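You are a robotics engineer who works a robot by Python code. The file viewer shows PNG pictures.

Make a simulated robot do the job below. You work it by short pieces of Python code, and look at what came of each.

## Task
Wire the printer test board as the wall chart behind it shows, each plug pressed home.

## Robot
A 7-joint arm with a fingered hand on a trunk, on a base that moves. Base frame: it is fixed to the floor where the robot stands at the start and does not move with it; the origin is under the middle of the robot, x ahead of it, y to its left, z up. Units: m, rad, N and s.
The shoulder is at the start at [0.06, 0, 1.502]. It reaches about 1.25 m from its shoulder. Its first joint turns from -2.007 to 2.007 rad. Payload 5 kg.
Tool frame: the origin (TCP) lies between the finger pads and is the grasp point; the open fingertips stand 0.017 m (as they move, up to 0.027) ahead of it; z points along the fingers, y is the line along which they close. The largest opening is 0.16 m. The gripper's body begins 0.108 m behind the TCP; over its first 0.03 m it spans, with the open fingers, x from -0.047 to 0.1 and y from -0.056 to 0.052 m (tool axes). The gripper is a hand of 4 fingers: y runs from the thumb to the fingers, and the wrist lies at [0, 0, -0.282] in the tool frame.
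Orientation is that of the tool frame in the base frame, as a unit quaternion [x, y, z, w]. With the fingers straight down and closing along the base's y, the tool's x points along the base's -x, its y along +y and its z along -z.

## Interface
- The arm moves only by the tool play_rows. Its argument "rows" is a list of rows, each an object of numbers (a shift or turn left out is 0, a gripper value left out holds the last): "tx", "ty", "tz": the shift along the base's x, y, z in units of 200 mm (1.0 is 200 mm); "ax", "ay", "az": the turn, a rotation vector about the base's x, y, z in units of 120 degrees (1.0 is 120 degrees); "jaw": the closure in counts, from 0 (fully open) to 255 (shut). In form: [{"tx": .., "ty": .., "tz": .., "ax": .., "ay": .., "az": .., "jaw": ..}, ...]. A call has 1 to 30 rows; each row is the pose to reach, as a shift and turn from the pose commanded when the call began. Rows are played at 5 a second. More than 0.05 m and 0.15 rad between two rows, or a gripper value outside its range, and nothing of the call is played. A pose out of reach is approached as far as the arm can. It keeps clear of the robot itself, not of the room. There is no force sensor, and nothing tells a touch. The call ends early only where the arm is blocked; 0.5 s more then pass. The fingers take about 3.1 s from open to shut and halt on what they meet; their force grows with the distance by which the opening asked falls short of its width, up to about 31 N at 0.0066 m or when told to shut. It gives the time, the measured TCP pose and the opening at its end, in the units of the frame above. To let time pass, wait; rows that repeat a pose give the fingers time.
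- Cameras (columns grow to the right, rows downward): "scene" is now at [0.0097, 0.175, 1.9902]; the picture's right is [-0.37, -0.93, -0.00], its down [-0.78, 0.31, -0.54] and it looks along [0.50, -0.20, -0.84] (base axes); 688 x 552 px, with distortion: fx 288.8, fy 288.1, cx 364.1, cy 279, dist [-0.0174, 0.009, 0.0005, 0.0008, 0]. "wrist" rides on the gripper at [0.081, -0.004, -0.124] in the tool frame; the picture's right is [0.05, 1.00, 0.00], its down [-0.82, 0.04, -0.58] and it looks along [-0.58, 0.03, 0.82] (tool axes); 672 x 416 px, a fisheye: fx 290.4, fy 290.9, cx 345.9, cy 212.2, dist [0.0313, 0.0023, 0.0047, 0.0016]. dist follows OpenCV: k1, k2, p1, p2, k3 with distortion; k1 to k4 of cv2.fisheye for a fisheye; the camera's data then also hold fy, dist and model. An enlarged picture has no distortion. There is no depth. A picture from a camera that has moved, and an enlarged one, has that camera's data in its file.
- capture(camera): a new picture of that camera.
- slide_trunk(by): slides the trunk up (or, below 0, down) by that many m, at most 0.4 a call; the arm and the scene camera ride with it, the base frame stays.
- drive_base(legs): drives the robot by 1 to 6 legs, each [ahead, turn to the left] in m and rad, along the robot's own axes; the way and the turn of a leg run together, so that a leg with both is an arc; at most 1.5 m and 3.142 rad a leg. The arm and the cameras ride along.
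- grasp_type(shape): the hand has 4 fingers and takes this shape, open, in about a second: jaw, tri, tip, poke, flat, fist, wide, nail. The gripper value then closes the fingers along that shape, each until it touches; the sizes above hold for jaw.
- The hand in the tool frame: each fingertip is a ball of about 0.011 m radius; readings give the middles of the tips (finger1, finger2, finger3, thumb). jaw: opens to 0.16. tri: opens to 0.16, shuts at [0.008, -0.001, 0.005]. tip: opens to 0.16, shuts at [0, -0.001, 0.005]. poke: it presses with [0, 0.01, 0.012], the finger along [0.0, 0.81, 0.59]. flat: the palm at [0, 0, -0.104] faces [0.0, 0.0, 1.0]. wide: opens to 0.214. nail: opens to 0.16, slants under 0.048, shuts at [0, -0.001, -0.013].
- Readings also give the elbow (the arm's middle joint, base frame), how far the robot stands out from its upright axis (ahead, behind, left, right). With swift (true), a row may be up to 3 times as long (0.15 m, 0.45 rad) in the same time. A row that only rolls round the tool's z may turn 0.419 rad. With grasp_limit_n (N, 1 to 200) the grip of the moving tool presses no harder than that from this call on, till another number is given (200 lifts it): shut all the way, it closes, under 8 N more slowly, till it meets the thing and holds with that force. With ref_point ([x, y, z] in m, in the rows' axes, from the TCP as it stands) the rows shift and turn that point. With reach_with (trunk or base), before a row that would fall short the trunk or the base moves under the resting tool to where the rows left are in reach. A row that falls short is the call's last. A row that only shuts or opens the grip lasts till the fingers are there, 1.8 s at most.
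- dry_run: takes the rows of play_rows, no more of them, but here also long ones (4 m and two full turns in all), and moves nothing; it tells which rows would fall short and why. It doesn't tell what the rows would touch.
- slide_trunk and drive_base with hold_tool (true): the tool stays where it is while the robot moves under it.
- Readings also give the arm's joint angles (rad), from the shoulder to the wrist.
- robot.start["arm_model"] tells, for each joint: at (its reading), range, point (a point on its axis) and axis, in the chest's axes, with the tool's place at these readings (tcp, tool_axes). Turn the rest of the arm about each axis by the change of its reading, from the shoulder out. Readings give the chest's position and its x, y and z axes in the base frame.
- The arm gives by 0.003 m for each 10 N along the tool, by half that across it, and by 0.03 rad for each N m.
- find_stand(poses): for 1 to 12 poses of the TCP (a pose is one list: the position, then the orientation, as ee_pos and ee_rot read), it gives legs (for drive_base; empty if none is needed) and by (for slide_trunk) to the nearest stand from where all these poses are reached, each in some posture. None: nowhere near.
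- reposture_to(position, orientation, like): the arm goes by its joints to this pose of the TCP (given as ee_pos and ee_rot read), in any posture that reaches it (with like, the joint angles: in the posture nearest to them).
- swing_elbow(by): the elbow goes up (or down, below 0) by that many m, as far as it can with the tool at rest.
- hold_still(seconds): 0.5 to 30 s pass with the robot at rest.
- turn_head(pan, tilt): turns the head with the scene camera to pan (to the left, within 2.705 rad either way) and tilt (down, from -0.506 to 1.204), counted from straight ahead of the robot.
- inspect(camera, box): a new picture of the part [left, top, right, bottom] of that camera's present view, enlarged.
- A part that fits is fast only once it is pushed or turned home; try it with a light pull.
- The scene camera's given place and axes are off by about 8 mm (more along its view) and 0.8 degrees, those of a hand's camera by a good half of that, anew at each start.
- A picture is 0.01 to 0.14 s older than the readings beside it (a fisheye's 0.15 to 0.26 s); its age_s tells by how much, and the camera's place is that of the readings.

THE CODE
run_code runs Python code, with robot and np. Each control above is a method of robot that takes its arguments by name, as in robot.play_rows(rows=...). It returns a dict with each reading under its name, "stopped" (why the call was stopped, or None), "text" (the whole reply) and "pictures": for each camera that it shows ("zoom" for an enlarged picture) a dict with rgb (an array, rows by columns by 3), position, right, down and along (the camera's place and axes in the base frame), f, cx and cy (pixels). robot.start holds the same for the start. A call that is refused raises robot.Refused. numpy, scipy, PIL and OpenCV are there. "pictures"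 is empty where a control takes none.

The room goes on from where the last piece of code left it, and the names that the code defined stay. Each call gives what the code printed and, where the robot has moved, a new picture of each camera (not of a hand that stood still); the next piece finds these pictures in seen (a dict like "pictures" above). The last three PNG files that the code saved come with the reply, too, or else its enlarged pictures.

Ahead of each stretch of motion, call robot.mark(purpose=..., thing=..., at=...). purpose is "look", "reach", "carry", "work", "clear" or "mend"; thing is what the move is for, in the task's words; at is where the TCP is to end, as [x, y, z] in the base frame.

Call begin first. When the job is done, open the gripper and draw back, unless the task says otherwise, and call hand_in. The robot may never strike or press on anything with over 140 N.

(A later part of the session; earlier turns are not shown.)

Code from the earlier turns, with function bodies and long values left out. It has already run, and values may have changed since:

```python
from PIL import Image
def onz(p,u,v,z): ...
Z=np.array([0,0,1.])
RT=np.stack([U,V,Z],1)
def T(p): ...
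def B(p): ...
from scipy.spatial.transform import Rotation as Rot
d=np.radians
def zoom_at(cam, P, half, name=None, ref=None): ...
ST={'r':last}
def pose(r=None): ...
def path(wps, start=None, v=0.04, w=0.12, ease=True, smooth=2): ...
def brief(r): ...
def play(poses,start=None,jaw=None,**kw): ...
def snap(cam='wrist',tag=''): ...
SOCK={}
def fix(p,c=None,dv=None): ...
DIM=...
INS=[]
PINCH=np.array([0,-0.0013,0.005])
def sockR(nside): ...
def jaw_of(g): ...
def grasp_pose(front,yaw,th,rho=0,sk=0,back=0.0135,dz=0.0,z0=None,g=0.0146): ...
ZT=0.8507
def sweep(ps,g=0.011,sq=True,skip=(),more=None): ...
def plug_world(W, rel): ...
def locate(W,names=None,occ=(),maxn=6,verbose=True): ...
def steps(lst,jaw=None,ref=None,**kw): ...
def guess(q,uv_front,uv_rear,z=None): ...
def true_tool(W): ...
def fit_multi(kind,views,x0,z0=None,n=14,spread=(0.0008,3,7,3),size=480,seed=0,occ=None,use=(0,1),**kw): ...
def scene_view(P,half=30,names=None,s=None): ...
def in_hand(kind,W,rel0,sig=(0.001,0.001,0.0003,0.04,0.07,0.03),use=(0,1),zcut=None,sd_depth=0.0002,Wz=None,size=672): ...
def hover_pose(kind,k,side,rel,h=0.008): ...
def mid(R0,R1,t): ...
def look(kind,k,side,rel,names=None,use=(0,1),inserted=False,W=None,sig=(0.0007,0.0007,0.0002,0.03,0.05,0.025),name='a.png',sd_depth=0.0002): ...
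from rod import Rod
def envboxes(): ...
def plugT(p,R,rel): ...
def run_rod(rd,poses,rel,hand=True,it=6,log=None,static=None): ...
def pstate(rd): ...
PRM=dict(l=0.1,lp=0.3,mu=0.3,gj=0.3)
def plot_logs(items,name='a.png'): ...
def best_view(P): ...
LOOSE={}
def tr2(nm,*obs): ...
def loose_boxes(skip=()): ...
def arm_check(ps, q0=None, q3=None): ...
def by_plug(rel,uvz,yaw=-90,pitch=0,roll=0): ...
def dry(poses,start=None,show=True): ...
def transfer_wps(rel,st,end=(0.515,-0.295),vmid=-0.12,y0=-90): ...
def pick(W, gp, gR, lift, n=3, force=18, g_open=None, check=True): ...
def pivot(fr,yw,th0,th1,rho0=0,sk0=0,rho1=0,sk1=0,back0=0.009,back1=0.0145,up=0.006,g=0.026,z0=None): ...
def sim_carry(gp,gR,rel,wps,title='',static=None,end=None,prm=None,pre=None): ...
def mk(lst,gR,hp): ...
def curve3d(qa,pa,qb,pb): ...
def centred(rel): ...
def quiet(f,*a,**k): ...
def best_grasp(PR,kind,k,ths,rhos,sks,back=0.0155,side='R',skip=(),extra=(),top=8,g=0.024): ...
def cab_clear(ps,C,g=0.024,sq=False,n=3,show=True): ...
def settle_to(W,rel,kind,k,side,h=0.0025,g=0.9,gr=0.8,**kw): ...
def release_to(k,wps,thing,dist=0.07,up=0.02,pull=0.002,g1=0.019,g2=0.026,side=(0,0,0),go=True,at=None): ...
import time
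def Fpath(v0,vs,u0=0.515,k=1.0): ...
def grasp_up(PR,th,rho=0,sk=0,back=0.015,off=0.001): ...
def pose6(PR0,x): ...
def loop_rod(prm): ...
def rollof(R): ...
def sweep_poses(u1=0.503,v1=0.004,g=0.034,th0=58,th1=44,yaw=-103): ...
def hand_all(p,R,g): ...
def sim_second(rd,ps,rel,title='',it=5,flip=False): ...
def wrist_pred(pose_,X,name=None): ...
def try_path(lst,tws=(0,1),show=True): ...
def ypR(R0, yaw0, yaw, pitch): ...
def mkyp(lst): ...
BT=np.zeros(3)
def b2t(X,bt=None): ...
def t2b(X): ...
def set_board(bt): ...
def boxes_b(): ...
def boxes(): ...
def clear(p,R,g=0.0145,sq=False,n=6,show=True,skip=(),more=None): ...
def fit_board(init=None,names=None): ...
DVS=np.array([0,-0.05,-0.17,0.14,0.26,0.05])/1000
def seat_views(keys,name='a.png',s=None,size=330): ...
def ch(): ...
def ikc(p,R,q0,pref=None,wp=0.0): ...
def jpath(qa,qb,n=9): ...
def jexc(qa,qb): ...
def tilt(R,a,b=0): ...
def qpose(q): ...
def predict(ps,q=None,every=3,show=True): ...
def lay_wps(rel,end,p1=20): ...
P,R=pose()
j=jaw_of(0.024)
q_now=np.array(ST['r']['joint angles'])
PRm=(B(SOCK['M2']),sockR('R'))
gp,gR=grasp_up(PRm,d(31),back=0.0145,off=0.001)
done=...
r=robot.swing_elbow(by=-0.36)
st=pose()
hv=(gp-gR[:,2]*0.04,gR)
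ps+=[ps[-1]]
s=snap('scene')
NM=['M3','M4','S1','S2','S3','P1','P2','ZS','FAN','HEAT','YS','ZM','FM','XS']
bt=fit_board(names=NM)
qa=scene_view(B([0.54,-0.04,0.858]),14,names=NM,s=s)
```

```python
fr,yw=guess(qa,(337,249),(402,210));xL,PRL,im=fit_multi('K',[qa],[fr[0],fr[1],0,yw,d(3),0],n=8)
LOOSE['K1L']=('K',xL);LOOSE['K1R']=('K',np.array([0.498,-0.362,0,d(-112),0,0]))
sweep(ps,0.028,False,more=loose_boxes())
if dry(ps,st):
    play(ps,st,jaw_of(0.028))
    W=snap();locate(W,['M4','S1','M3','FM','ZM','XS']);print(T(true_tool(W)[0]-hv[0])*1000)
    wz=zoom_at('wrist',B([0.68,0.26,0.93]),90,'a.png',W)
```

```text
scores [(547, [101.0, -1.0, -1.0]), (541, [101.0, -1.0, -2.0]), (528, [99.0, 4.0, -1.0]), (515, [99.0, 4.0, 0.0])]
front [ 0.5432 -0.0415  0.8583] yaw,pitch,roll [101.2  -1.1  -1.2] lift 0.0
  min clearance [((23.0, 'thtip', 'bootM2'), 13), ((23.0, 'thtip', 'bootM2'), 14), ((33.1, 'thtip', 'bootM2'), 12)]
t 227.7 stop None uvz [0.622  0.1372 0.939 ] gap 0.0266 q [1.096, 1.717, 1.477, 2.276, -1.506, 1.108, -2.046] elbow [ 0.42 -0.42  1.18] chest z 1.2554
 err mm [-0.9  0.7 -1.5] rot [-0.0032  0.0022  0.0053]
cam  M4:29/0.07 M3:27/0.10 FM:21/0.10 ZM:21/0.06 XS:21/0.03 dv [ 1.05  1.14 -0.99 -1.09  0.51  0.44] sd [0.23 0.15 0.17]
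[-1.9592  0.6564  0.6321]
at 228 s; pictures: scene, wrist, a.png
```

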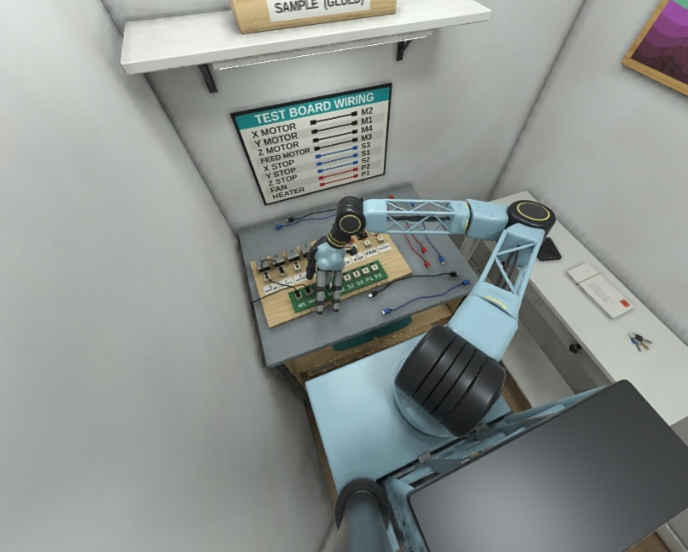

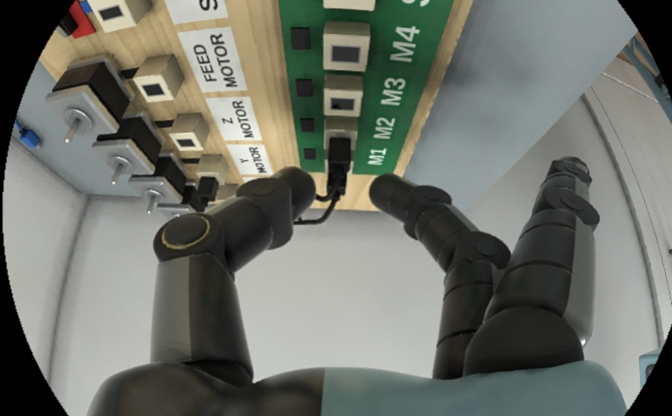

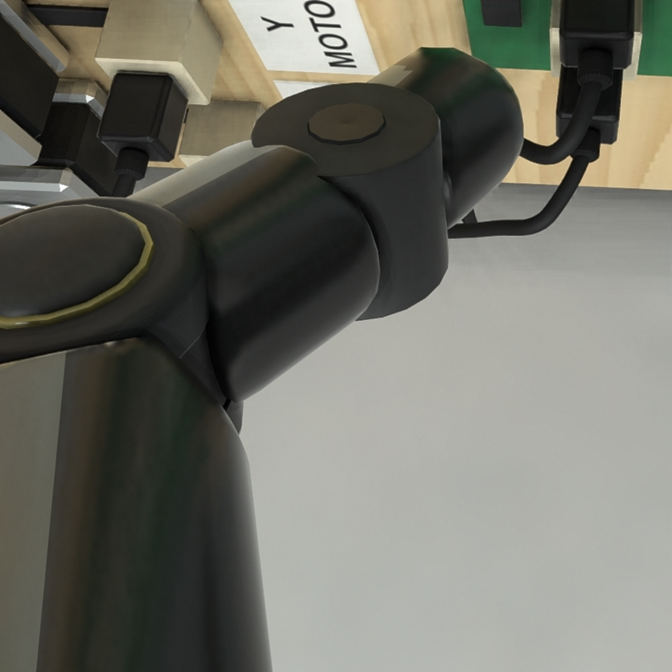

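```python
st=true_tool(W);rel=(gR.T@(PRm[0]-gp),gR.T@PRm[1])
dn=[(st[0]+(gp-st[0])*f,gR) for f in(0.45,0.85,1.0,1.0)];ps=dn+[(gp,gR)]*2;jw=[jaw_of(0.028)]*4+[255]*2
if dry(ps,st):
    play(ps,st,jw,grasp_limit_n=26)
    z0=pose()[0][2]
    r=steps([(0,0,z) for z in(0.002,0.004,0.006,0.008,0.010,0.010)],jaw=255);print('rose mm',(pose()[0][2]-z0)*1000)
    W,rel2=look('K','M2','R',rel,names=['M4','S1','M3','FM','ZM'],inserted=True,sig=(0.0015,0.001,0.0005,0.03,0.05,0.04))
```

```text
t 230.7 stop None uvz [0.622  0.1581 0.9038] gap 0.0099 q [1.056, 1.752, 1.422, 2.26, -1.581, 1.079, -2.016] elbow [ 0.43 -0.41  1.15] chest z 1.2523
 err mm [-0.3  1.  -2.4] rot [-0.0032  0.0022  0.0053]
t 232.1 stop None uvz [0.6237 0.1571 0.914 ] gap 0.0098 q [1.056, 1.737, 1.438, 2.264, -1.566, 1.08, -2.005] elbow [ 0.43 -0.4   1.17] chest z 1.2525
rose mm 10.199999999999987
search 0.67 (next 0.66) [-2.3  0.1 -1.3 19.2 -6.7 11.5]
d [-0.02  0.07  0.05 -2.91 -1.57 -1.32] depth 0.05 rms 0.37 n 89
 theta 31.5 rho 0.9 skew 0.6  pinch in plug mm [-11.9   0.1   0.9] tip in tool [11.31 -1.42 25.28]
cam  M4:26/0.05 M3:29/0.16 FM:29/0.07 ZM:24/0.05 dv [ 0.27 -0.89  1.83 -1.41  3.62 -0.64] sd [0.22 0.19 0.21]
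tip - socket mm [ 0.79  0.3  -1.42] front [ 0.68  0.42 10.4 ] rot err deg [-0.58 -0.55 -0.88]
at 232 s; pictures: scene, wrist, a.png
```

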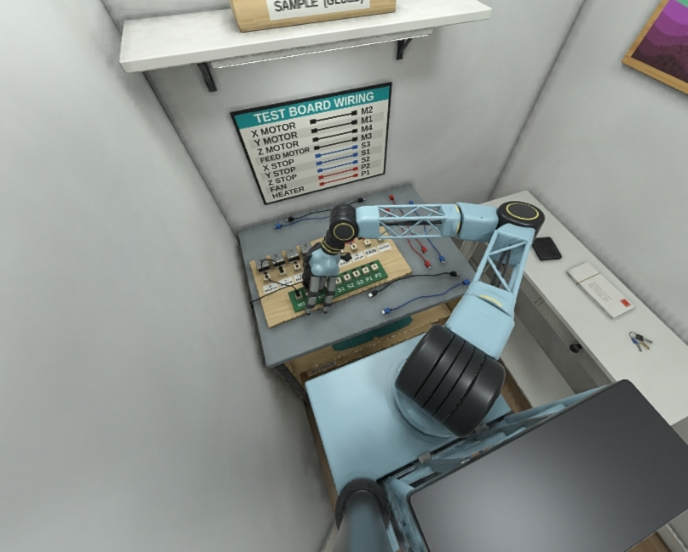

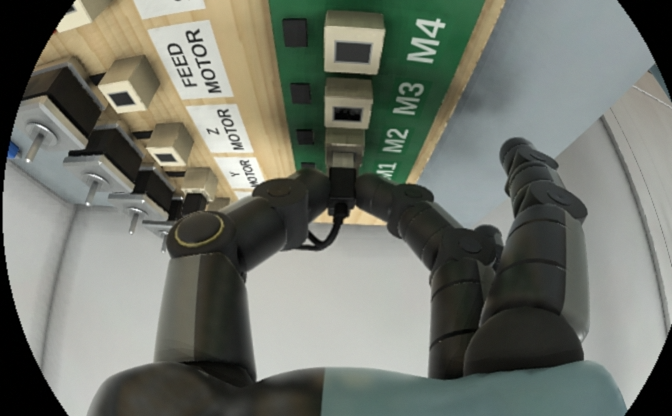

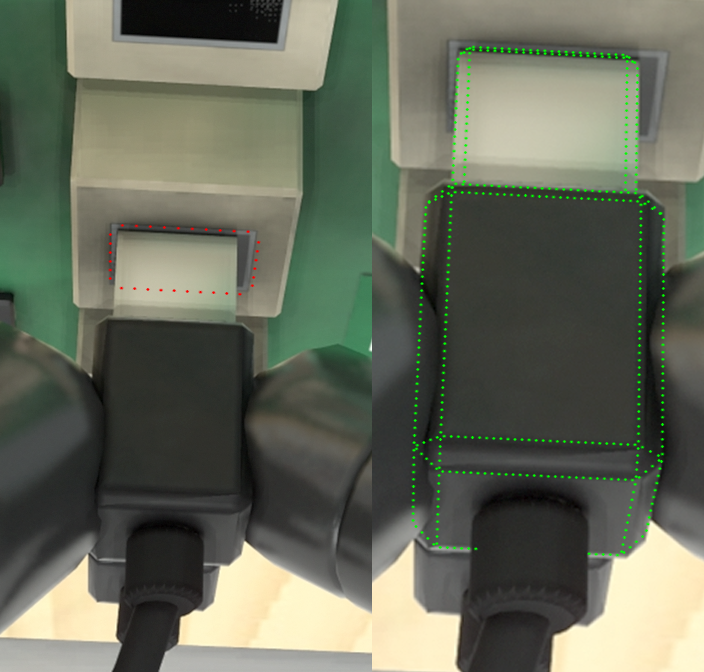

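```python
INS[:]=['M1','YM'];rel=rel2;st=pose()
wps=[(st[0]+Z*0.018,st[1]),by_plug(rel,(0.655,0.135,0.955),pitch=75),by_plug(rel,(0.68,0.085,0.985),pitch=48),by_plug(rel,(0.685,0.045,0.985),pitch=35)]
ps=path(wps,st,v=0.02,w=0.09);ps+=[ps[-1]];sweep(ps[2:],0.011,True);predict(ps,None,30);print(len(ps))
if dry(ps,st):
    play(ps,st,255,grasp_limit_n=14)
    z=zoom_at('scene',B([0.67,0.24,0.90]),48,'b.png')
```

```text
min clearance [((42.2, 'f2tip', 'bootM1'), 0), ((57.9, 'f2tip', 'bootM1'), 1), ((70.5, 'f2tip', 'bootM1'), 2)]
0 [ 1.06  1.73  1.45  2.27 -1.55  1.09 -2.01] [ 0.43 -0.41  1.17] 
14 [ 0.65  1.26  1.36  2.07 -1.45  1.65 -1.77] [ 0.56 -0.25  1.4 ] 
  elbow max v -0.25 max u 0.56  min q6 1.09  q7 -2.01..-1.77  q5 -1.55..-1.43
15
t 235.3 stop None uvz [0.6845 0.0553 0.9979] gap 0.0096 q [0.649, 1.26, 1.367, 2.077, -1.454, 1.651, -1.772] elbow [ 0.56 -0.26  1.4 ] chest z 1.2527
 err mm [ 0.6 -0.9  0.7] rot [ 0.0016 -0.0043  0.0041]
at 236 s; pictures: scene, wrist, b.png
```

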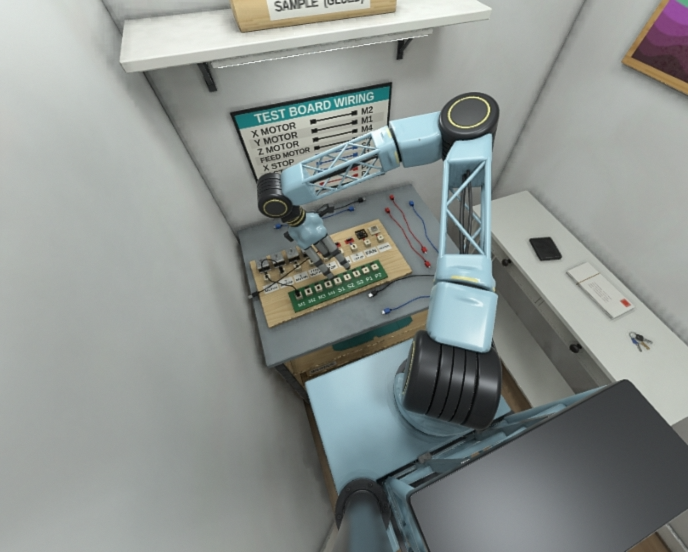

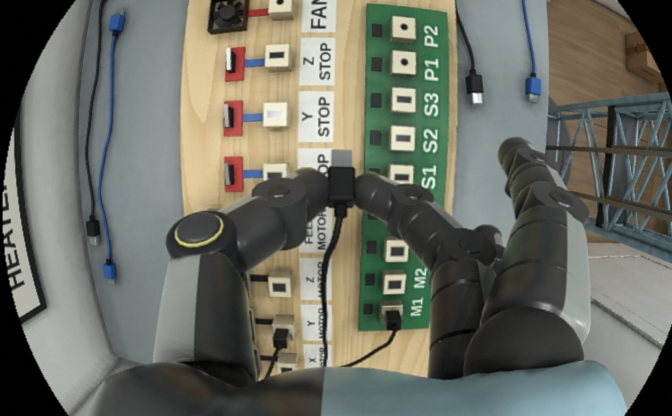

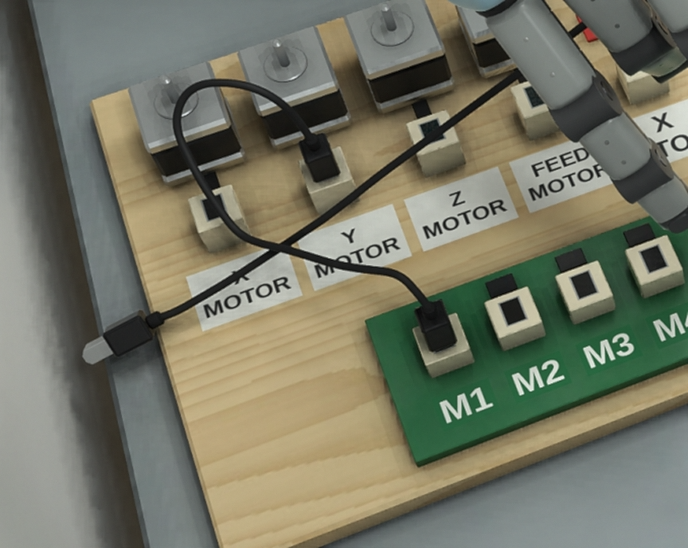

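```python
st=ST['cmd'];ps=path([by_plug(rel,(0.687,0.045,1.03),pitch=30),by_plug(rel,(0.69,0.03,1.035),pitch=25)],st,v=0.02,w=0.09);ps+=[ps[-1]]
if dry(ps,st):
    play(ps,st,255,grasp_limit_n=14)
    z=zoom_at('scene',B([0.67,0.24,0.90]),48,'b.png')
```

```text
t 238.1 stop None uvz [0.6876 0.0428 1.0445] gap 0.0089 q [0.55, 1.079, 1.258, 2.037, -1.344, 1.674, -1.796] elbow [ 0.55 -0.19  1.48] chest z 1.2524
 err mm [-1.3 -0.4 -0.6] rot [ 0.001  -0.0007 -0.0006]
at 238 s; pictures: scene, wrist, b.png
```

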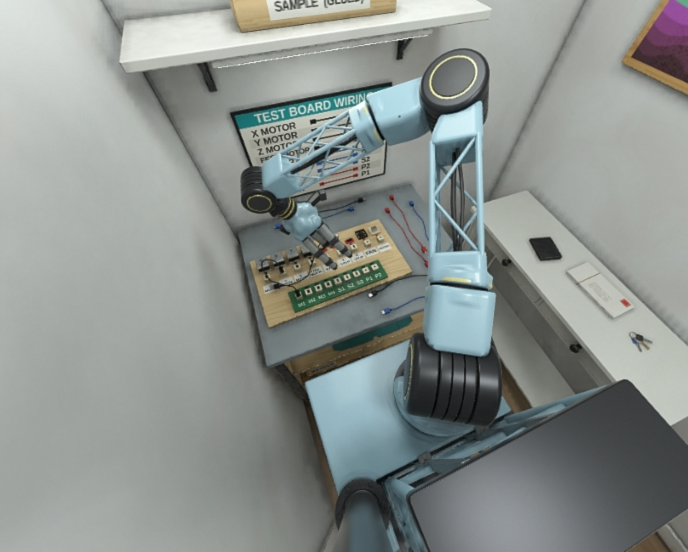

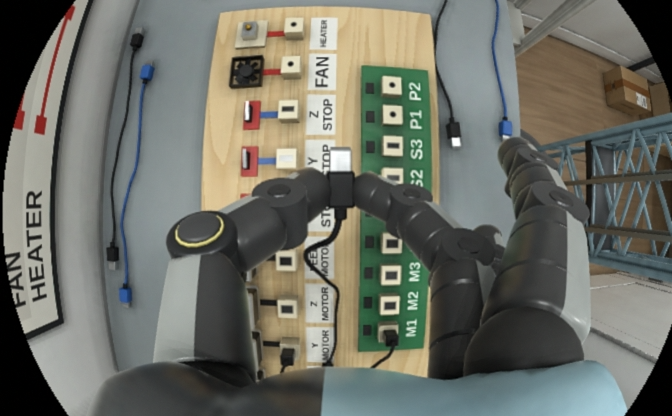

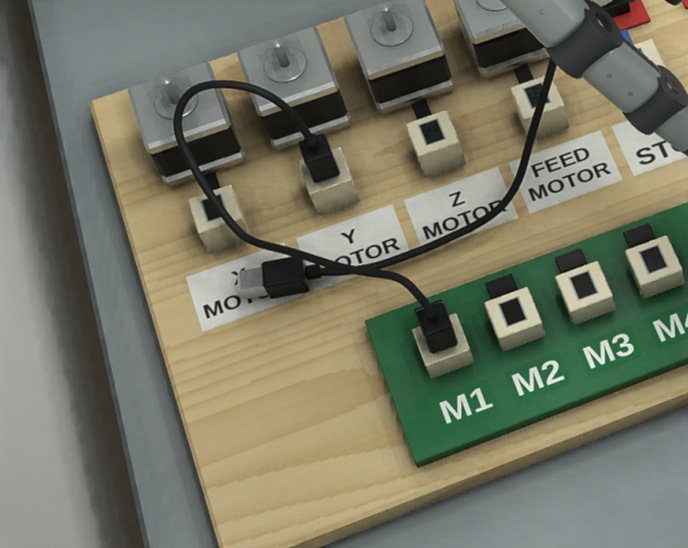

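```python
W=snap();rel,im=in_hand('K',W,rel,sig=(0.001,0.001,0.0004,0.04,0.1,0.08));Image.fromarray(im).save('b.png')
def arc_wps(rel,k,L,kind='K',h=0.01,low=0.925):
    # from the lead hanging over L: lay it toward the right, swing behind it, come to socket k
    u0,v0=L;vs=SOCK[k][1];us=SOCK[k][0];hp=hover_pose(kind,k,'R',rel,h)
    return [by_plug(rel,(u0+0.003,v0-0.10,1.125),pitch=14),by_plug(rel,(u0,v0-0.165,1.06),pitch=8),by_plug(rel,(u0,v0-0.26,0.97),pitch=0),by_plug(rel,(u0+0.03,v0-0.315,low),pitch=2),
      by_plug(rel,(u0+0.175,v0-0.26,0.95),pitch=10),by_plug(rel,(u0+0.225,v0-0.125,0.955),pitch=27),by_plug(rel,(u0+0.18,v0-0.005,0.98),pitch=55),by_plug(rel,(us-0.025,vs-0.065,0.985),pitch=81),(hp[0]+B([-0.003,-0.025,0.04]),hp[1]),hp]
def sim_arc(rel,k,L,prm,title='',kind='K',wps=None,extra=None):
    wps=wps or arc_wps(rel,k,L,kind);s0=by_plug(rel,(L[0]+0.01,L[1]-0.10,1.18),pitch=14);hm=hover_pose(kind,k,'R',rel,-DIM[kind][3])
    bx=envboxes()+[(np.array(a),np.array(b)) for a,b in (loose_boxes() if extra is None else extra).values()]
    rd=Rod(*plugT(*s0,rel),boxes=bx,**prm);rd.settle(500);log=[]
    run_rod(rd,[s0]+path(wps+[hm],s0),rel,it=4,log=log);rd.settle(150);a=pstate(rd);rd.sph=None;rd.settle(400)
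    print(title,'|',a,'| free:',pstate(rd),'maxF %.2f'%max(l[3] for l in log));return title,log,rd
items=[sim_arc(rel,'M2',(0.492,0.06),prm,str(i)) for i,prm in enumerate([PRM,dict(l=0.09,lp=0.2,mu=0.7,gj=0.8),dict(l=0.1,lp=0.3,mu=0.6,gj=0.6)])]
plot_logs(items,'a.png')
```

```text
search 0.51 (next 0.50) [  -1.2   -0.3    0.2  -16.4 -221.7   51.4]
d [-0.01  0.01 -0.05  1.5   2.56  0.34] depth -0.04 rms 0.31 n 184
 theta 44.1 rho 0.5 skew 3.4  pinch in plug mm [-10.8  -0.2   1.4] tip in tool [14.33 -2.81 21.81]
0 | front [0.489 0.068 0.857] yaw -81 pitch 13 wide-tilt 0 apex 0.965 | free: front [0.489 0.068 0.857] yaw -81 pitch 13 wide-tilt 0 apex 0.965 maxF 0.15
1 | front [0.488 0.05  0.858] yaw -89 pitch 1 wide-tilt 0 apex 0.953 | free: front [0.488 0.05  0.858] yaw -87 pitch 1 wide-tilt 0 apex 0.955 maxF 0.12
2 | front [0.488 0.056 0.857] yaw -84 pitch 13 wide-tilt 0 apex 0.965 | free: front [0.488 0.056 0.857] yaw -84 pitch 13 wide-tilt 0 apex 0.965 maxF 0.15
at 238 s; pictures: b.png, a.png
```

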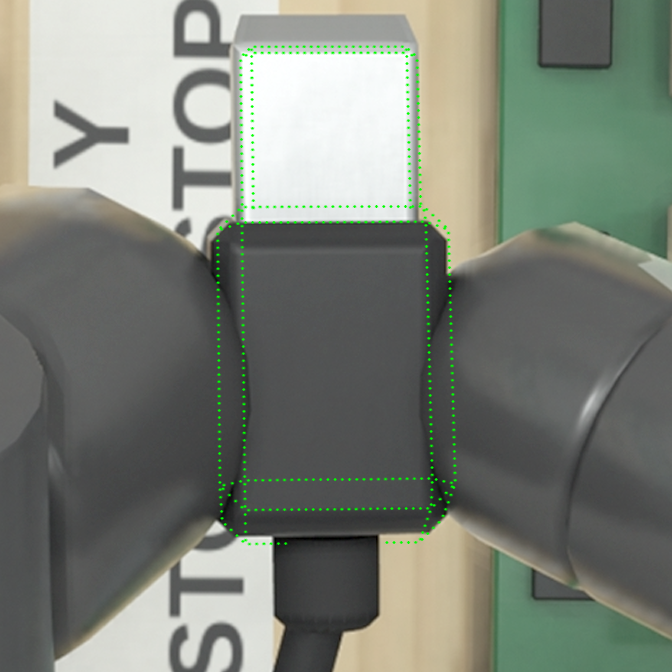

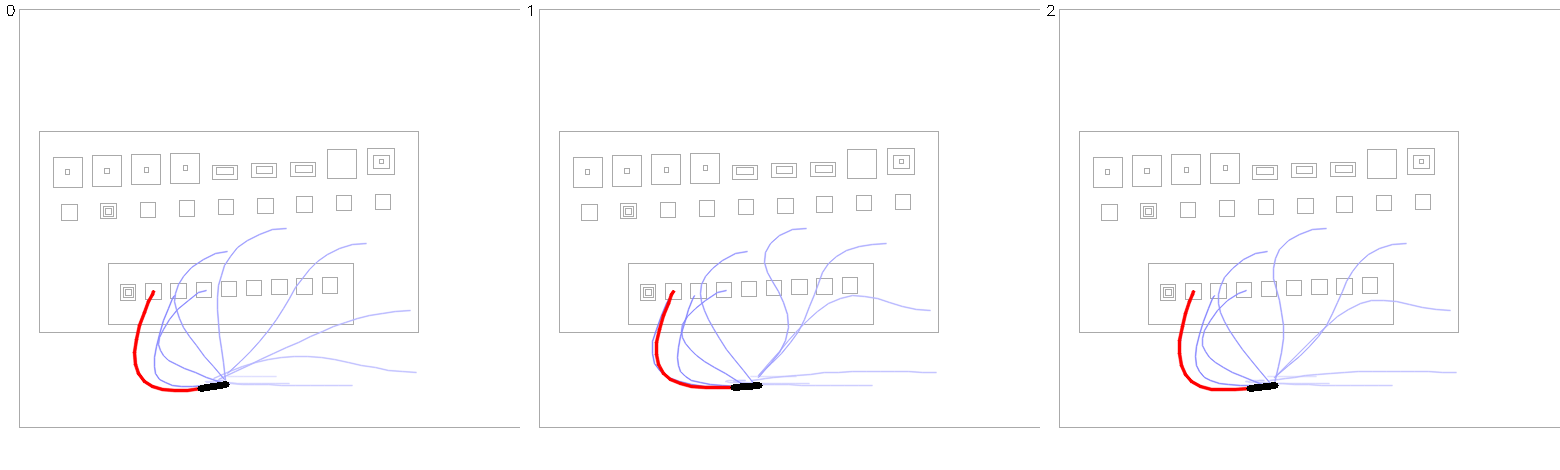

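```python
def turned(rel,a):
    dR=Rot.from_rotvec([0,a,0]).as_matrix();return PINCH+dR@(rel[0]-PINCH),dR@rel[1]
ims=[];rr=[]
for a in(15,25,35):
    r_,im=in_hand('K',W,turned(rel,d(a)),sig=(0.001,0.001,0.0004,0.04,0.07,0.06),Wz=W['z'],size=440);ims.append(im);rr.append(r_)
Image.fromarray(np.hstack(ims)).save('a.png')
```

```text
search 0.66 (next 0.66) [ -0.7  -0.5   0.1 -23.1  73.    0. ]
d [ 0.05 -0.03 -0.08 -0.96 -3.12 -1.  ] depth -0.09 rms 0.57 n 205
 theta 55.1 rho -1.1 skew 3.3  pinch in plug mm [-10.1  -0.7   1.5] tip in tool [16.67 -3.26 18.45]
search 0.63 (next 0.61) [ -0.8  -0.    0.1  -9.4 138.4  -7.5]
d [-0.12  0.02  0.33 -3.85  3.13  0.56] depth 0.35 rms 0.36 n 161
 theta 61.0 rho -0.7 skew 3.0  pinch in plug mm [-10.1  -0.2   1.9] tip in tool [17.73 -2.57 16.99]
search 0.54 (next 0.52) [ 0.3 -0.2 -0.7  5.2 -0.8  0.4]
d [  0.22  -0.13  -0.42  16.87 -13.58  -2.35] depth -0.48 rms 0.72 n 224
 theta 79.9 rho 1.8 skew 3.3  pinch in plug mm [-11.5  -0.5   0.4] tip in tool [22.31 -3.1   9.41]
at 238 s; pictures: a.png
```

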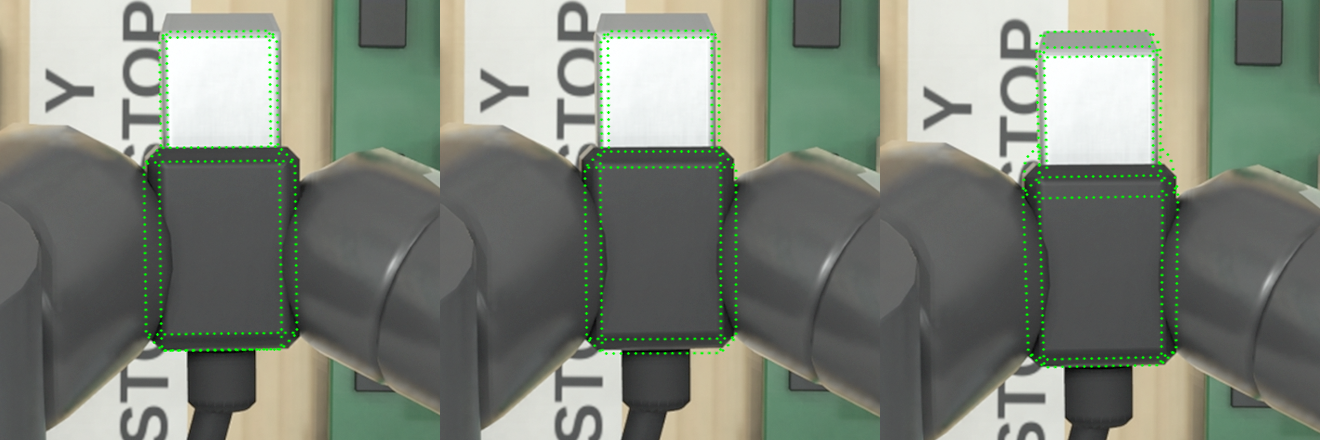

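```python
rel=rr[1];st=pose()
ps=path([by_plug(rel,(0.692,-0.04,1.01),pitch=-2),by_plug(rel,(0.695,-0.15,1.0),pitch=-5)],st,v=0.025,w=0.09);ps+=[ps[-1]];predict(ps,None,30);sweep(ps,0.011,True);arm_check(ps)
if dry(ps,st):
    play(ps,st,255,grasp_limit_n=14)
    z=zoom_at('scene',B([0.68,0.15,0.90]),55,'b.png')
```

```text
0 [ 0.57  1.08  1.25  2.05 -1.36  1.66 -1.79] [ 0.55 -0.2   1.47] 
10 [ 0.85  1.07  1.17  2.12 -1.54  1.55 -1.93] [ 0.48 -0.31  1.48] 
  elbow max v -0.20 max u 0.55  min q6 1.55  q7 -1.93..-1.79  q5 -1.54..-1.36
  min clearance [((87.3, 'f3tip', 'P2'), 8), ((87.4, 'f3tip', 'P2'), 9), ((87.4, 'f3tip', 'P2'), 10)]
  wrist max z near shelf None max u 0.698 max v 0.188
t 240.8 stop None uvz [ 0.6954 -0.1384  1.0045] gap 0.0089 q [0.848, 1.066, 1.168, 2.112, -1.541, 1.541, -1.93] elbow [ 0.48 -0.31  1.48] chest z 1.2519
 err mm [ 1.8 -1.4 -0.6] rot [-0.0015 -0.0003 -0.0006]
at 241 s; pictures: scene, wrist, b.png
```

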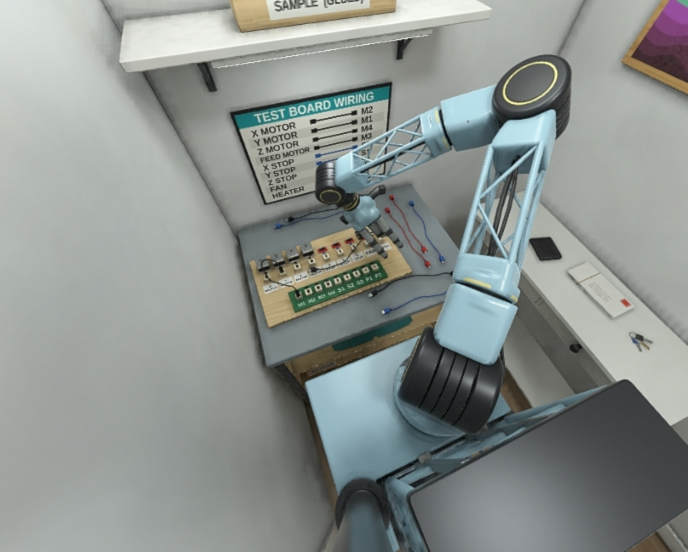

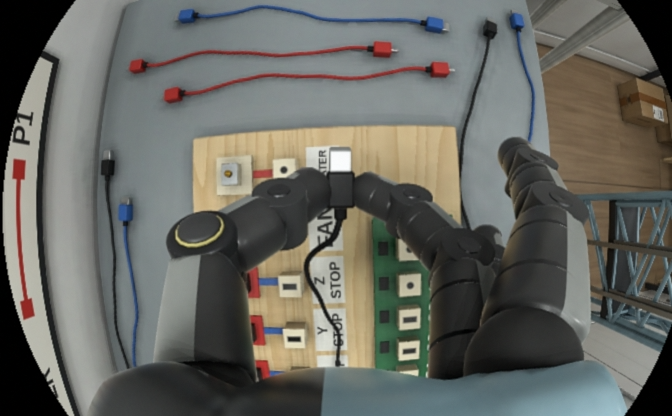

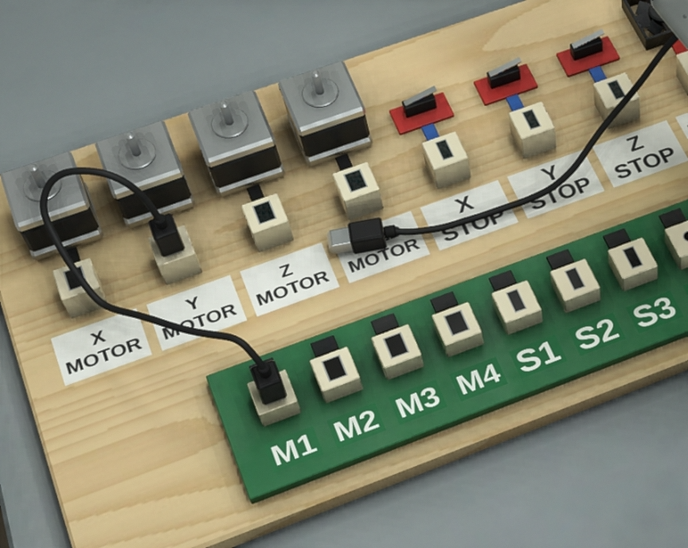

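```python
st=ST['cmd']
ps=path([by_plug(rel,(0.69,-0.09,1.09),pitch=0),by_plug(rel,(0.67,-0.04,1.175),pitch=4),by_plug(rel,(0.59,-0.035,1.195),pitch=4),by_plug(rel,(0.505,-0.04,1.165),pitch=2)],st,v=0.03,w=0.09);predict(ps,None,6);arm_check(ps)
if dry(ps,st):
    play(ps,st,255,grasp_limit_n=14);time.sleep(3)
    W=snap();z=zoom_at('scene',B([0.50,0.04,0.92]),50,'b.png')
```

```text
0 [ 0.85  1.05  1.19  2.11 -1.51  1.54 -1.93] [ 0.47 -0.3   1.48] 
6 [ 0.89  0.9   1.5   2.08 -1.19  1.62 -2.  ] [ 0.43 -0.28  1.56] 
12 [ 1.09  0.81  1.76  2.38 -1.03  1.59 -1.84] [ 0.36 -0.29  1.6 ] 
14 [ 1.1   0.81  1.77  2.45 -1.03  1.57 -1.78] [ 0.35 -0.3   1.6 ] 
  elbow max v -0.28 max u 0.47  min q6 1.54  q7 -2.00..-1.78  q5 -1.51..-1.03
  wrist max z near shelf None max u 0.698 max v 0.1
t 244.2 stop None uvz [ 0.5048 -0.027   1.1752] gap 0.0086 q [1.108, 0.792, 1.77, 2.447, -1.023, 1.557, -1.803] elbow [ 0.35 -0.29  1.61] chest z 1.2519
 err mm [1.2 0.7 3.5] rot [0.0027 0.001  0.0052]
at 248 s; pictures: scene, wrist, b.png
```

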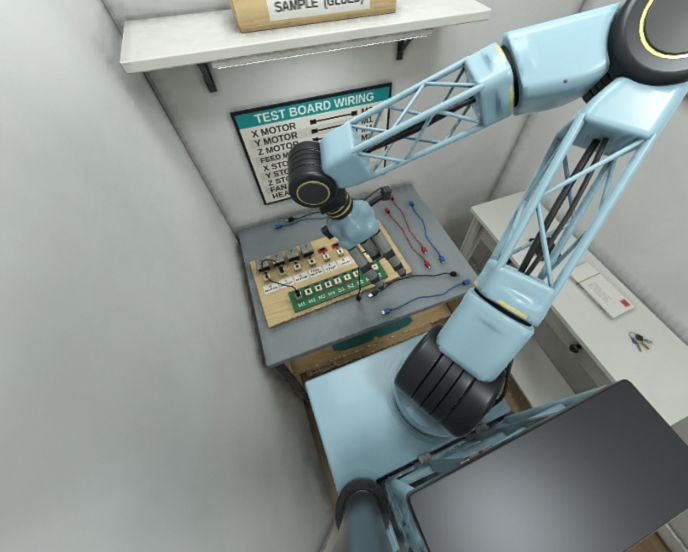

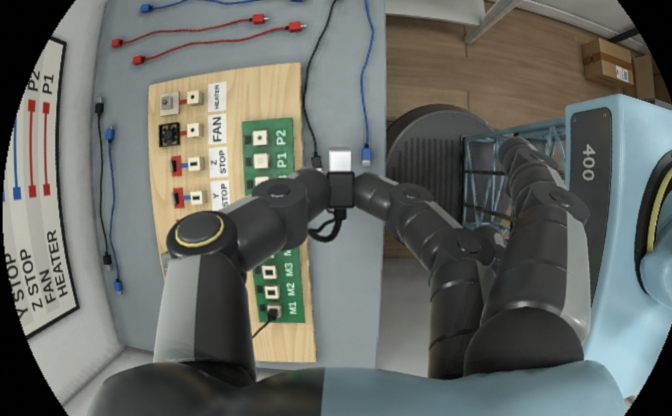

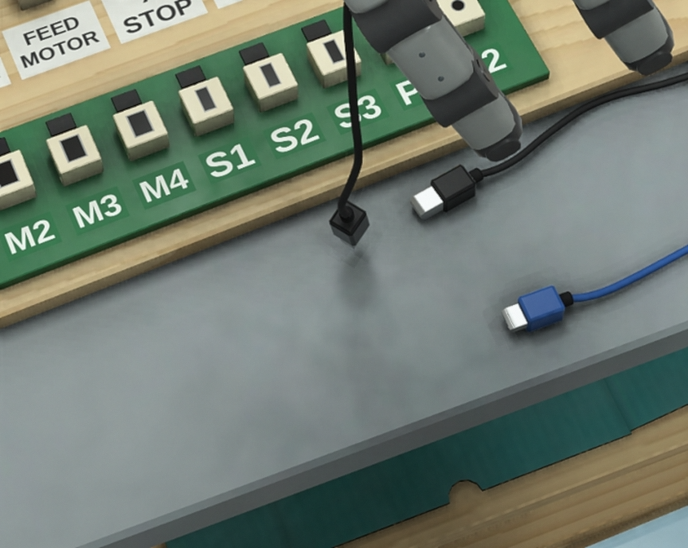

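```python
qz=fix(z,None,DVS)
for zz in(0.87,0.88,0.89,0.90): print(zz,T(onz(qz,350,226,zz+0.02)))
print('shadow',T(onz(qz,357,285,ZT)))
Ph=onz(qz,350,226,0.905);z2=zoom_at('scene',Ph,9,'a.png');q2=fix(z2,None,DVS)
Wz=zoom_at('wrist',Ph,30,'b.png',W)
```

```text
0.87 [0.5285 0.0118 0.89  ]
0.88 [0.5234 0.0137 0.9   ]
0.89 [0.5183 0.0156 0.91  ]
0.9 [0.5133 0.0175 0.92  ]
shadow [0.5156 0.0136 0.8507]
at 248 s; pictures: a.png, b.png
```

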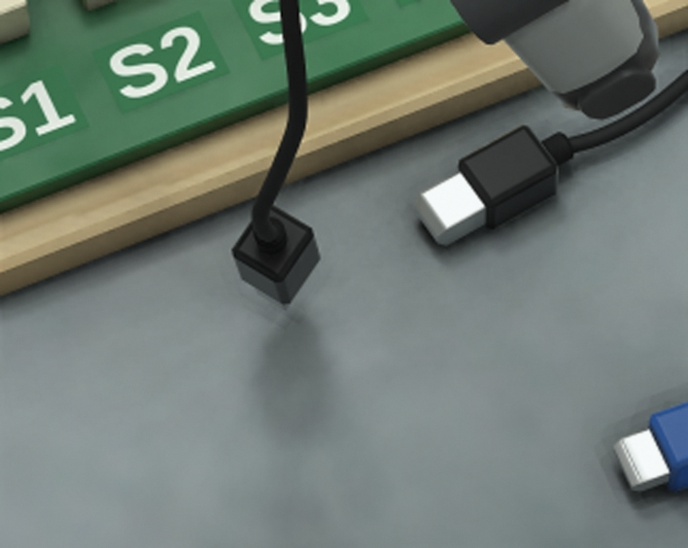

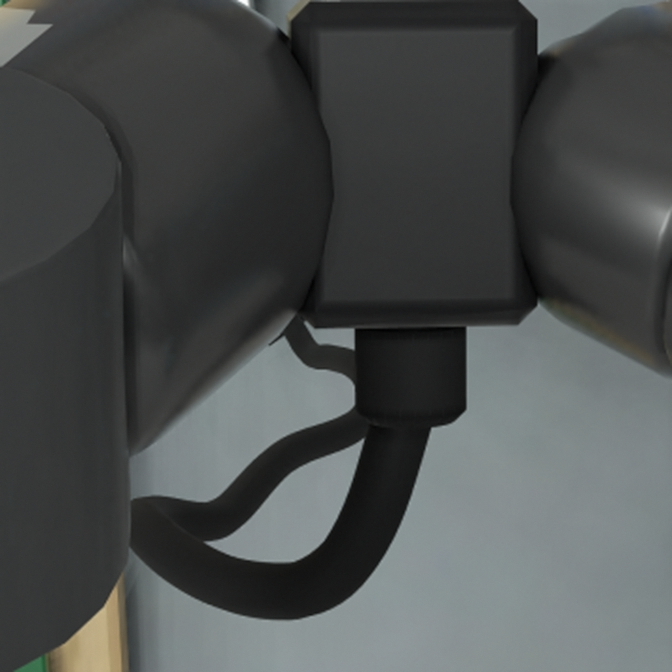

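```python
st=pose();end=(0.497,-0.275)
wps=[by_plug(rel,(0.478,-0.012,1.138),yaw=-94,pitch=0),by_plug(rel,(0.478,-0.05,1.095),yaw=-94,pitch=-2),by_plug(rel,(0.487,-0.185,0.99),yaw=-92,pitch=-4),by_plug(rel,(end[0],end[1]+0.012,0.905)),by_plug(rel,(end[0],end[1],ZT+0.022))]
ps=path(wps,st,v=0.028,w=0.1);ps+=[ps[-1]];predict(ps,None,6);sweep(ps,0.011,True,more=loose_boxes())
if dry(ps,st):
    play(ps,st,255,grasp_limit_n=14)
    W=snap();rel,im=in_hand('K',W,rel,sig=(0.001,0.001,0.0004,0.03,0.06,0.06));Pp,Rp=plug_world(W,rel);print(T(Pp),np.degrees(Rot.from_matrix(RT.T@Rp).as_euler('ZYX')));clear(*pose(),0.011,True,4,more=loose_boxes())
    z=zoom_at('scene',B([0.50,-0.03,0.86]),50,'b.png')
```

```text
0 [ 1.06  0.78  1.75  2.46 -1.    1.54 -1.75] [ 0.36 -0.28  1.61] 
6 [ 0.99  0.83  1.4   2.57 -1.27  1.44 -1.62] [ 0.39 -0.29  1.58] ERR 0.003
12 [ 1.15  0.97  1.09  2.57 -1.71  1.36 -1.73] [ 0.36 -0.37  1.52] ERR 0.001
18 [ 1.21  1.11  0.91  2.49 -1.97  1.3  -1.79] [ 0.35 -0.42  1.45] 
  elbow max v -0.25 max u 0.39  min q6 1.29  q7 -1.80..-1.59  q5 -1.97..-0.98
  min clearance [((12.1, 'f2tip', 'table'), 17), ((12.1, 'f2tip', 'table'), 18), ((19.7, 'thtip', 'table'), 16)]
  DRY: would fall short: row 6, 7, 8, 9, 10, 11, 12, 13 (row 6: joint 4 at its end (1 is at the shoulder); short by 0.009 m and 0.0 rad; another posture of the arm reaches the last pose; with reach_with the
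at 248 s; pictures: scene, wrist
```

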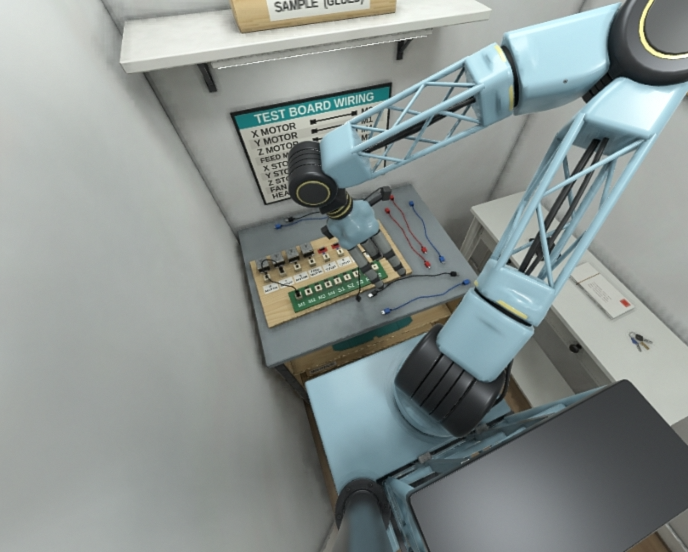

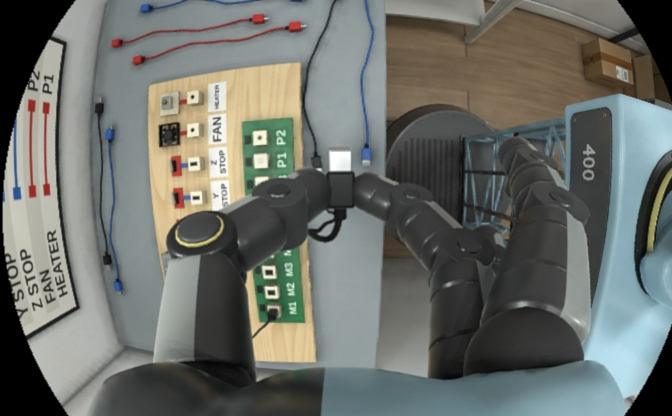

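```python
wps=[by_plug(rel,(0.48,-0.012,1.138),yaw=-92,pitch=0,roll=-6),by_plug(rel,(0.482,-0.05,1.095),yaw=-93,pitch=-2,roll=-7),by_plug(rel,(0.49,-0.185,0.99),yaw=-92,pitch=-4,roll=-5),by_plug(rel,(end[0],end[1]+0.012,0.905),roll=-2),by_plug(rel,(end[0],end[1],ZT+0.022),roll=-2)]
ps=path(wps,st,v=0.028,w=0.1);ps+=[ps[-1]];predict(ps,None,6);sweep(ps,0.011,True,more=loose_boxes())
if dry(ps,st):
    play(ps,st,255,grasp_limit_n=14)
    W=snap();rel,im=in_hand('K',W,rel,sig=(0.001,0.001,0.0004,0.03,0.06,0.06));Pp,Rp=plug_world(W,rel);print(T(Pp),np.degrees(Rot.from_matrix(RT.T@Rp).as_euler('ZYX')));clear(*pose(),0.011,True,4,more=loose_boxes())
    z=zoom_at('scene',B([0.50,-0.03,0.86]),50,'b.png')
```

```text
0 [ 1.05  0.78  1.74  2.45 -0.99  1.55 -1.77] [ 0.36 -0.28  1.61] 
6 [ 0.98  0.88  1.39  2.51 -1.22  1.5  -1.71] [ 0.4  -0.3   1.56] 
12 [ 1.15  1.    1.11  2.53 -1.65  1.4  -1.8 ] [ 0.36 -0.38  1.51] 
18 [ 1.22  1.13  0.93  2.47 -1.93  1.33 -1.84] [ 0.34 -0.42  1.44] 
  elbow max v -0.26 max u 0.41  min q6 1.33  q7 -1.85..-1.70  q5 -1.93..-0.96
  min clearance [((11.4, 'thtip', 'table'), 17), ((11.4, 'thtip', 'table'), 18), ((19.1, 'thtip', 'table'), 16)]
t 251.9 stop None uvz [ 0.496  -0.2637  0.8777] gap 0.0086 q [1.208, 1.127, 0.918, 2.468, -1.934, 1.328, -1.826] elbow [ 0.35 -0.42  1.44] chest z 1.253
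 err mm [ 0.2 -1.2 -1.3] rot [-0.0078  0.0004 -0.0033]
search 0.62 (next 0.61) [   0.8   -0.6    0.3    9.  -115.7   15.1]
d [  0.15  -0.17  -0.17  -2.16 -17.15  -9.45] depth -0.22 rms 0.59 n 195
 theta 68.6 rho 0.2 skew 3.4  pinch in plug mm [-10.9  -0.9   2.1] tip in tool [19.79 -3.53 15.05]
[ 0.4973 -0.2765  0.874 ] [-89.68    -7.9769  -1.5878]
   [(10.2, 'thtip', 'table'), (11.5, 'f2tip', 'table'), (17.6, 'f3tip', 'table'), (38.4, 'f1tip', 'table')]
at 252 s; pictures: scene, wrist, b.png
```

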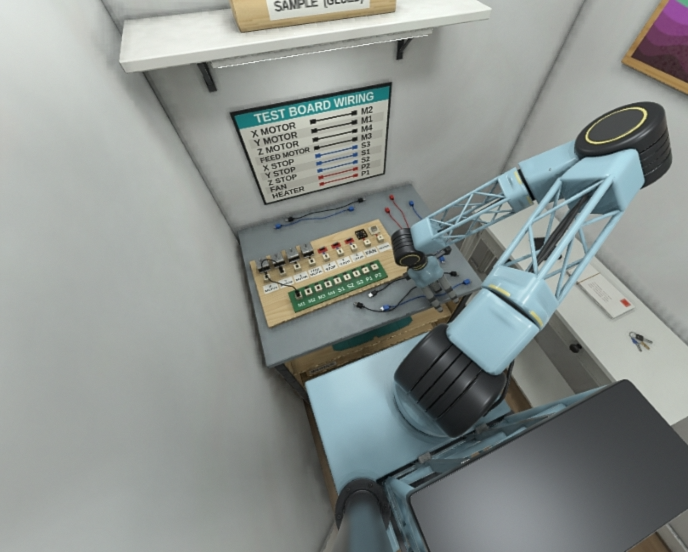

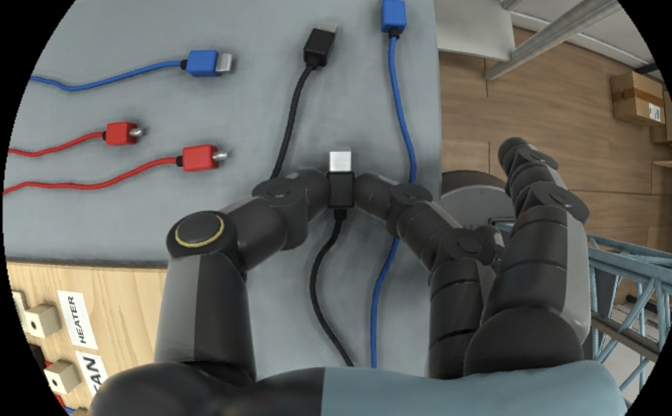

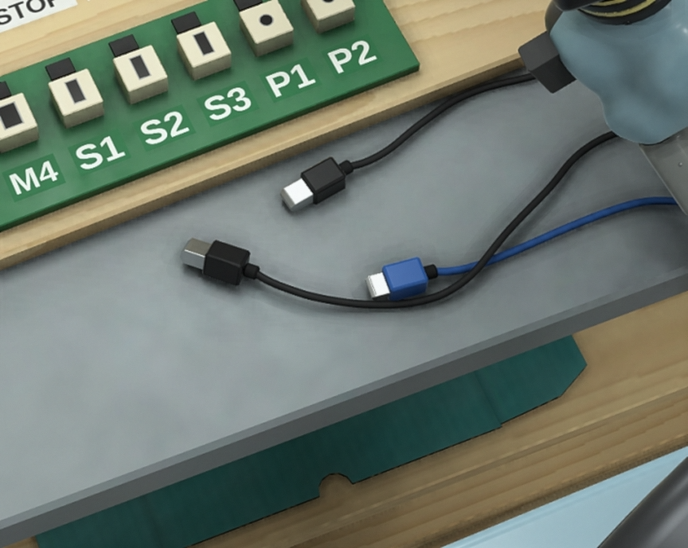

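```python
P,R=pose();r=steps([(0,-0.001,-0.006,d(3),0,0,255),(0,-0.002,-0.0095,d(5),0,0,255)],ref=R@PINCH)
ST['cmd']=pose();print(T(plug_world(snap(),rel)[0]))
def pivot2(fr,yw,th0,th1,rho0=0,sk0=0,rho1=0,sk1=0,back0=0.010,back1=0.0145,up=0.007,g=0.028,skip=()):
    st=pose();n=int(np.ceil(abs(th0-th1)/7.0))+1;w=[]
    for f in np.linspace(0,1,n+1)[1:]:
        p,R,_,_=grasp_pose(fr,yw,d(th0+(th1-th0)*f),d(rho0+(rho1-rho0)*f),d(sk0+(sk1-sk0)*f),back=back0+(back1-back0)*f,dz=0.003+(up-0.003)*min(1,2*f),g=g);w.append((p,R))
    ps=[st]+path(w,st,v=0.03,w=0.12);ps+=[ps[-1]];sweep(ps[2:],g,False,more=loose_boxes(skip))
    if dry(ps,st): return play(ps,st,jaw_of(g))
r=pivot2((0.497,-0.278),d(-90),66,32,2,3,1,2,up=0.009)
W=snap();Wz=zoom_at('wrist',B([0.497,-0.272,0.858]),56,'a.png',W)
```

```text
t 253.2 stop None uvz [ 0.4966 -0.2664  0.8705] gap 0.0085 q [1.272, 1.133, 0.937, 2.45, -1.918, 1.246, -1.902] elbow [ 0.33 -0.43  1.44] chest z 1.253
[ 0.4984 -0.2782  0.8653]
  min clearance [((6.5, 'thtip', 'table'), 0), ((8.9, 'thtip', 'table'), 1), ((9.1, 'thtip', 'table'), 3)]
t 257.6 stop None uvz [ 0.4962 -0.2583  0.8729] gap 0.0284 q [0.756, 1.237, 0.641, 2.412, -1.93, 1.719, -1.445] elbow [ 0.52 -0.31  1.38] chest z 1.2526
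 err mm [-0.   0.9 -2.4] rot [ 0.006   0.0019 -0.0024]
at 258 s; pictures: scene, wrist, a.png
```

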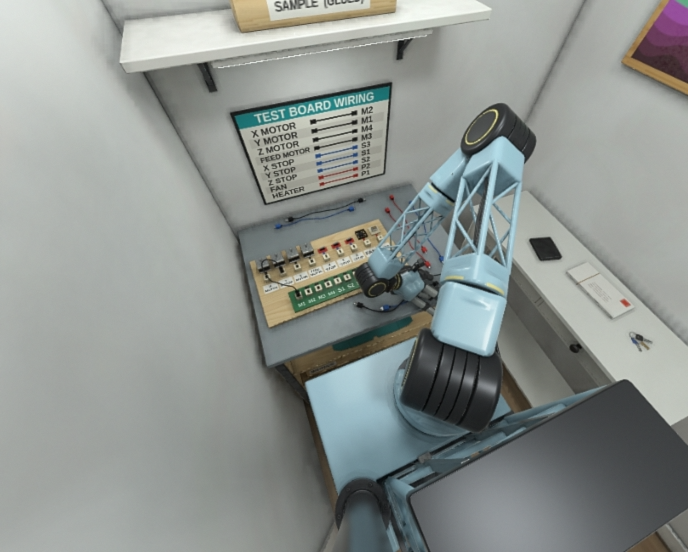

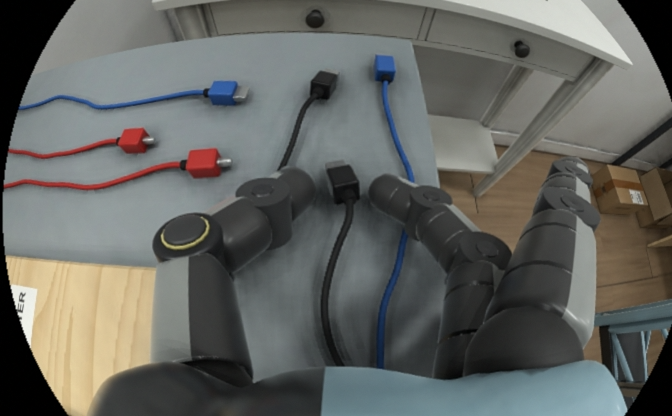

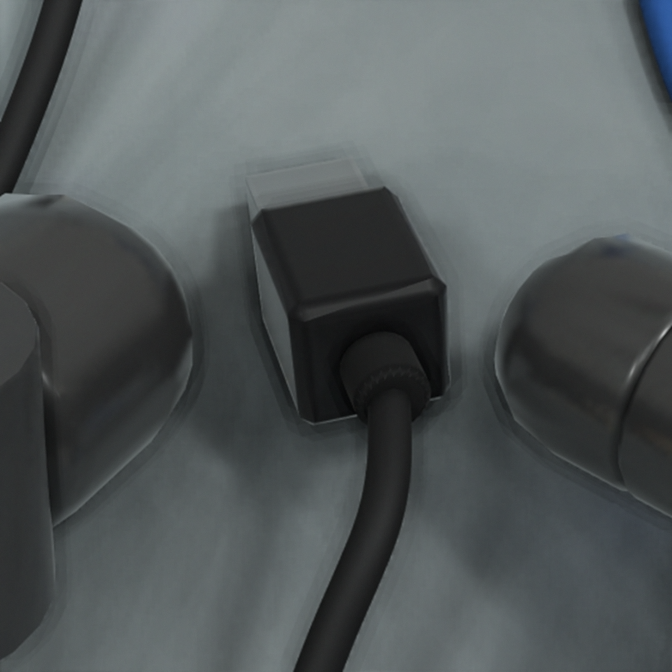

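```python
qw=fix(Wz);ims=[];res=[]
for pt in(15,25,35):
    xs,PRs_,im=fit_multi('K',[qw],[0.498,-0.28,0,d(-77),d(pt),0],n=8,spread=(0.002,4,5,4),size=400,sig=(0.01,0.0006,0.2,0.1));ims.append(im);res.append((xs,PRs_))
Image.fromarray(np.hstack(ims)).save('a.png')
```

```text
scores [(763, [-76.0, 29.0, 0.0]), (763, [-76.0, 29.0, 0.0]), (763, [-76.0, 29.0, 0.0]), (530, [-76.0, 32.0, -1.0])]
front [ 0.4974 -0.2769  0.8602] yaw,pitch,roll [-75.9  29.4   0.1] lift 0.57
scores [(763, [-76.0, 29.0, 0.0]), (763, [-76.0, 29.0, 0.0]), (763, [-76.0, 29.0, 0.0]), (582, [-79.0, 26.0, -3.0])]
front [ 0.4974 -0.2769  0.8602] yaw,pitch,roll [-75.9  29.4   0.1] lift 0.57
scores [(763, [-76.0, 29.0, 0.0]), (763, [-76.0, 29.0, 0.0]), (745, [-76.0, 31.0, 0.0]), (530, [-76.0, 32.0, -1.0])]
front [ 0.4974 -0.2769  0.8602] yaw,pitch,roll [-75.9  29.4   0.1] lift 0.57
at 258 s; pictures: a.png
```

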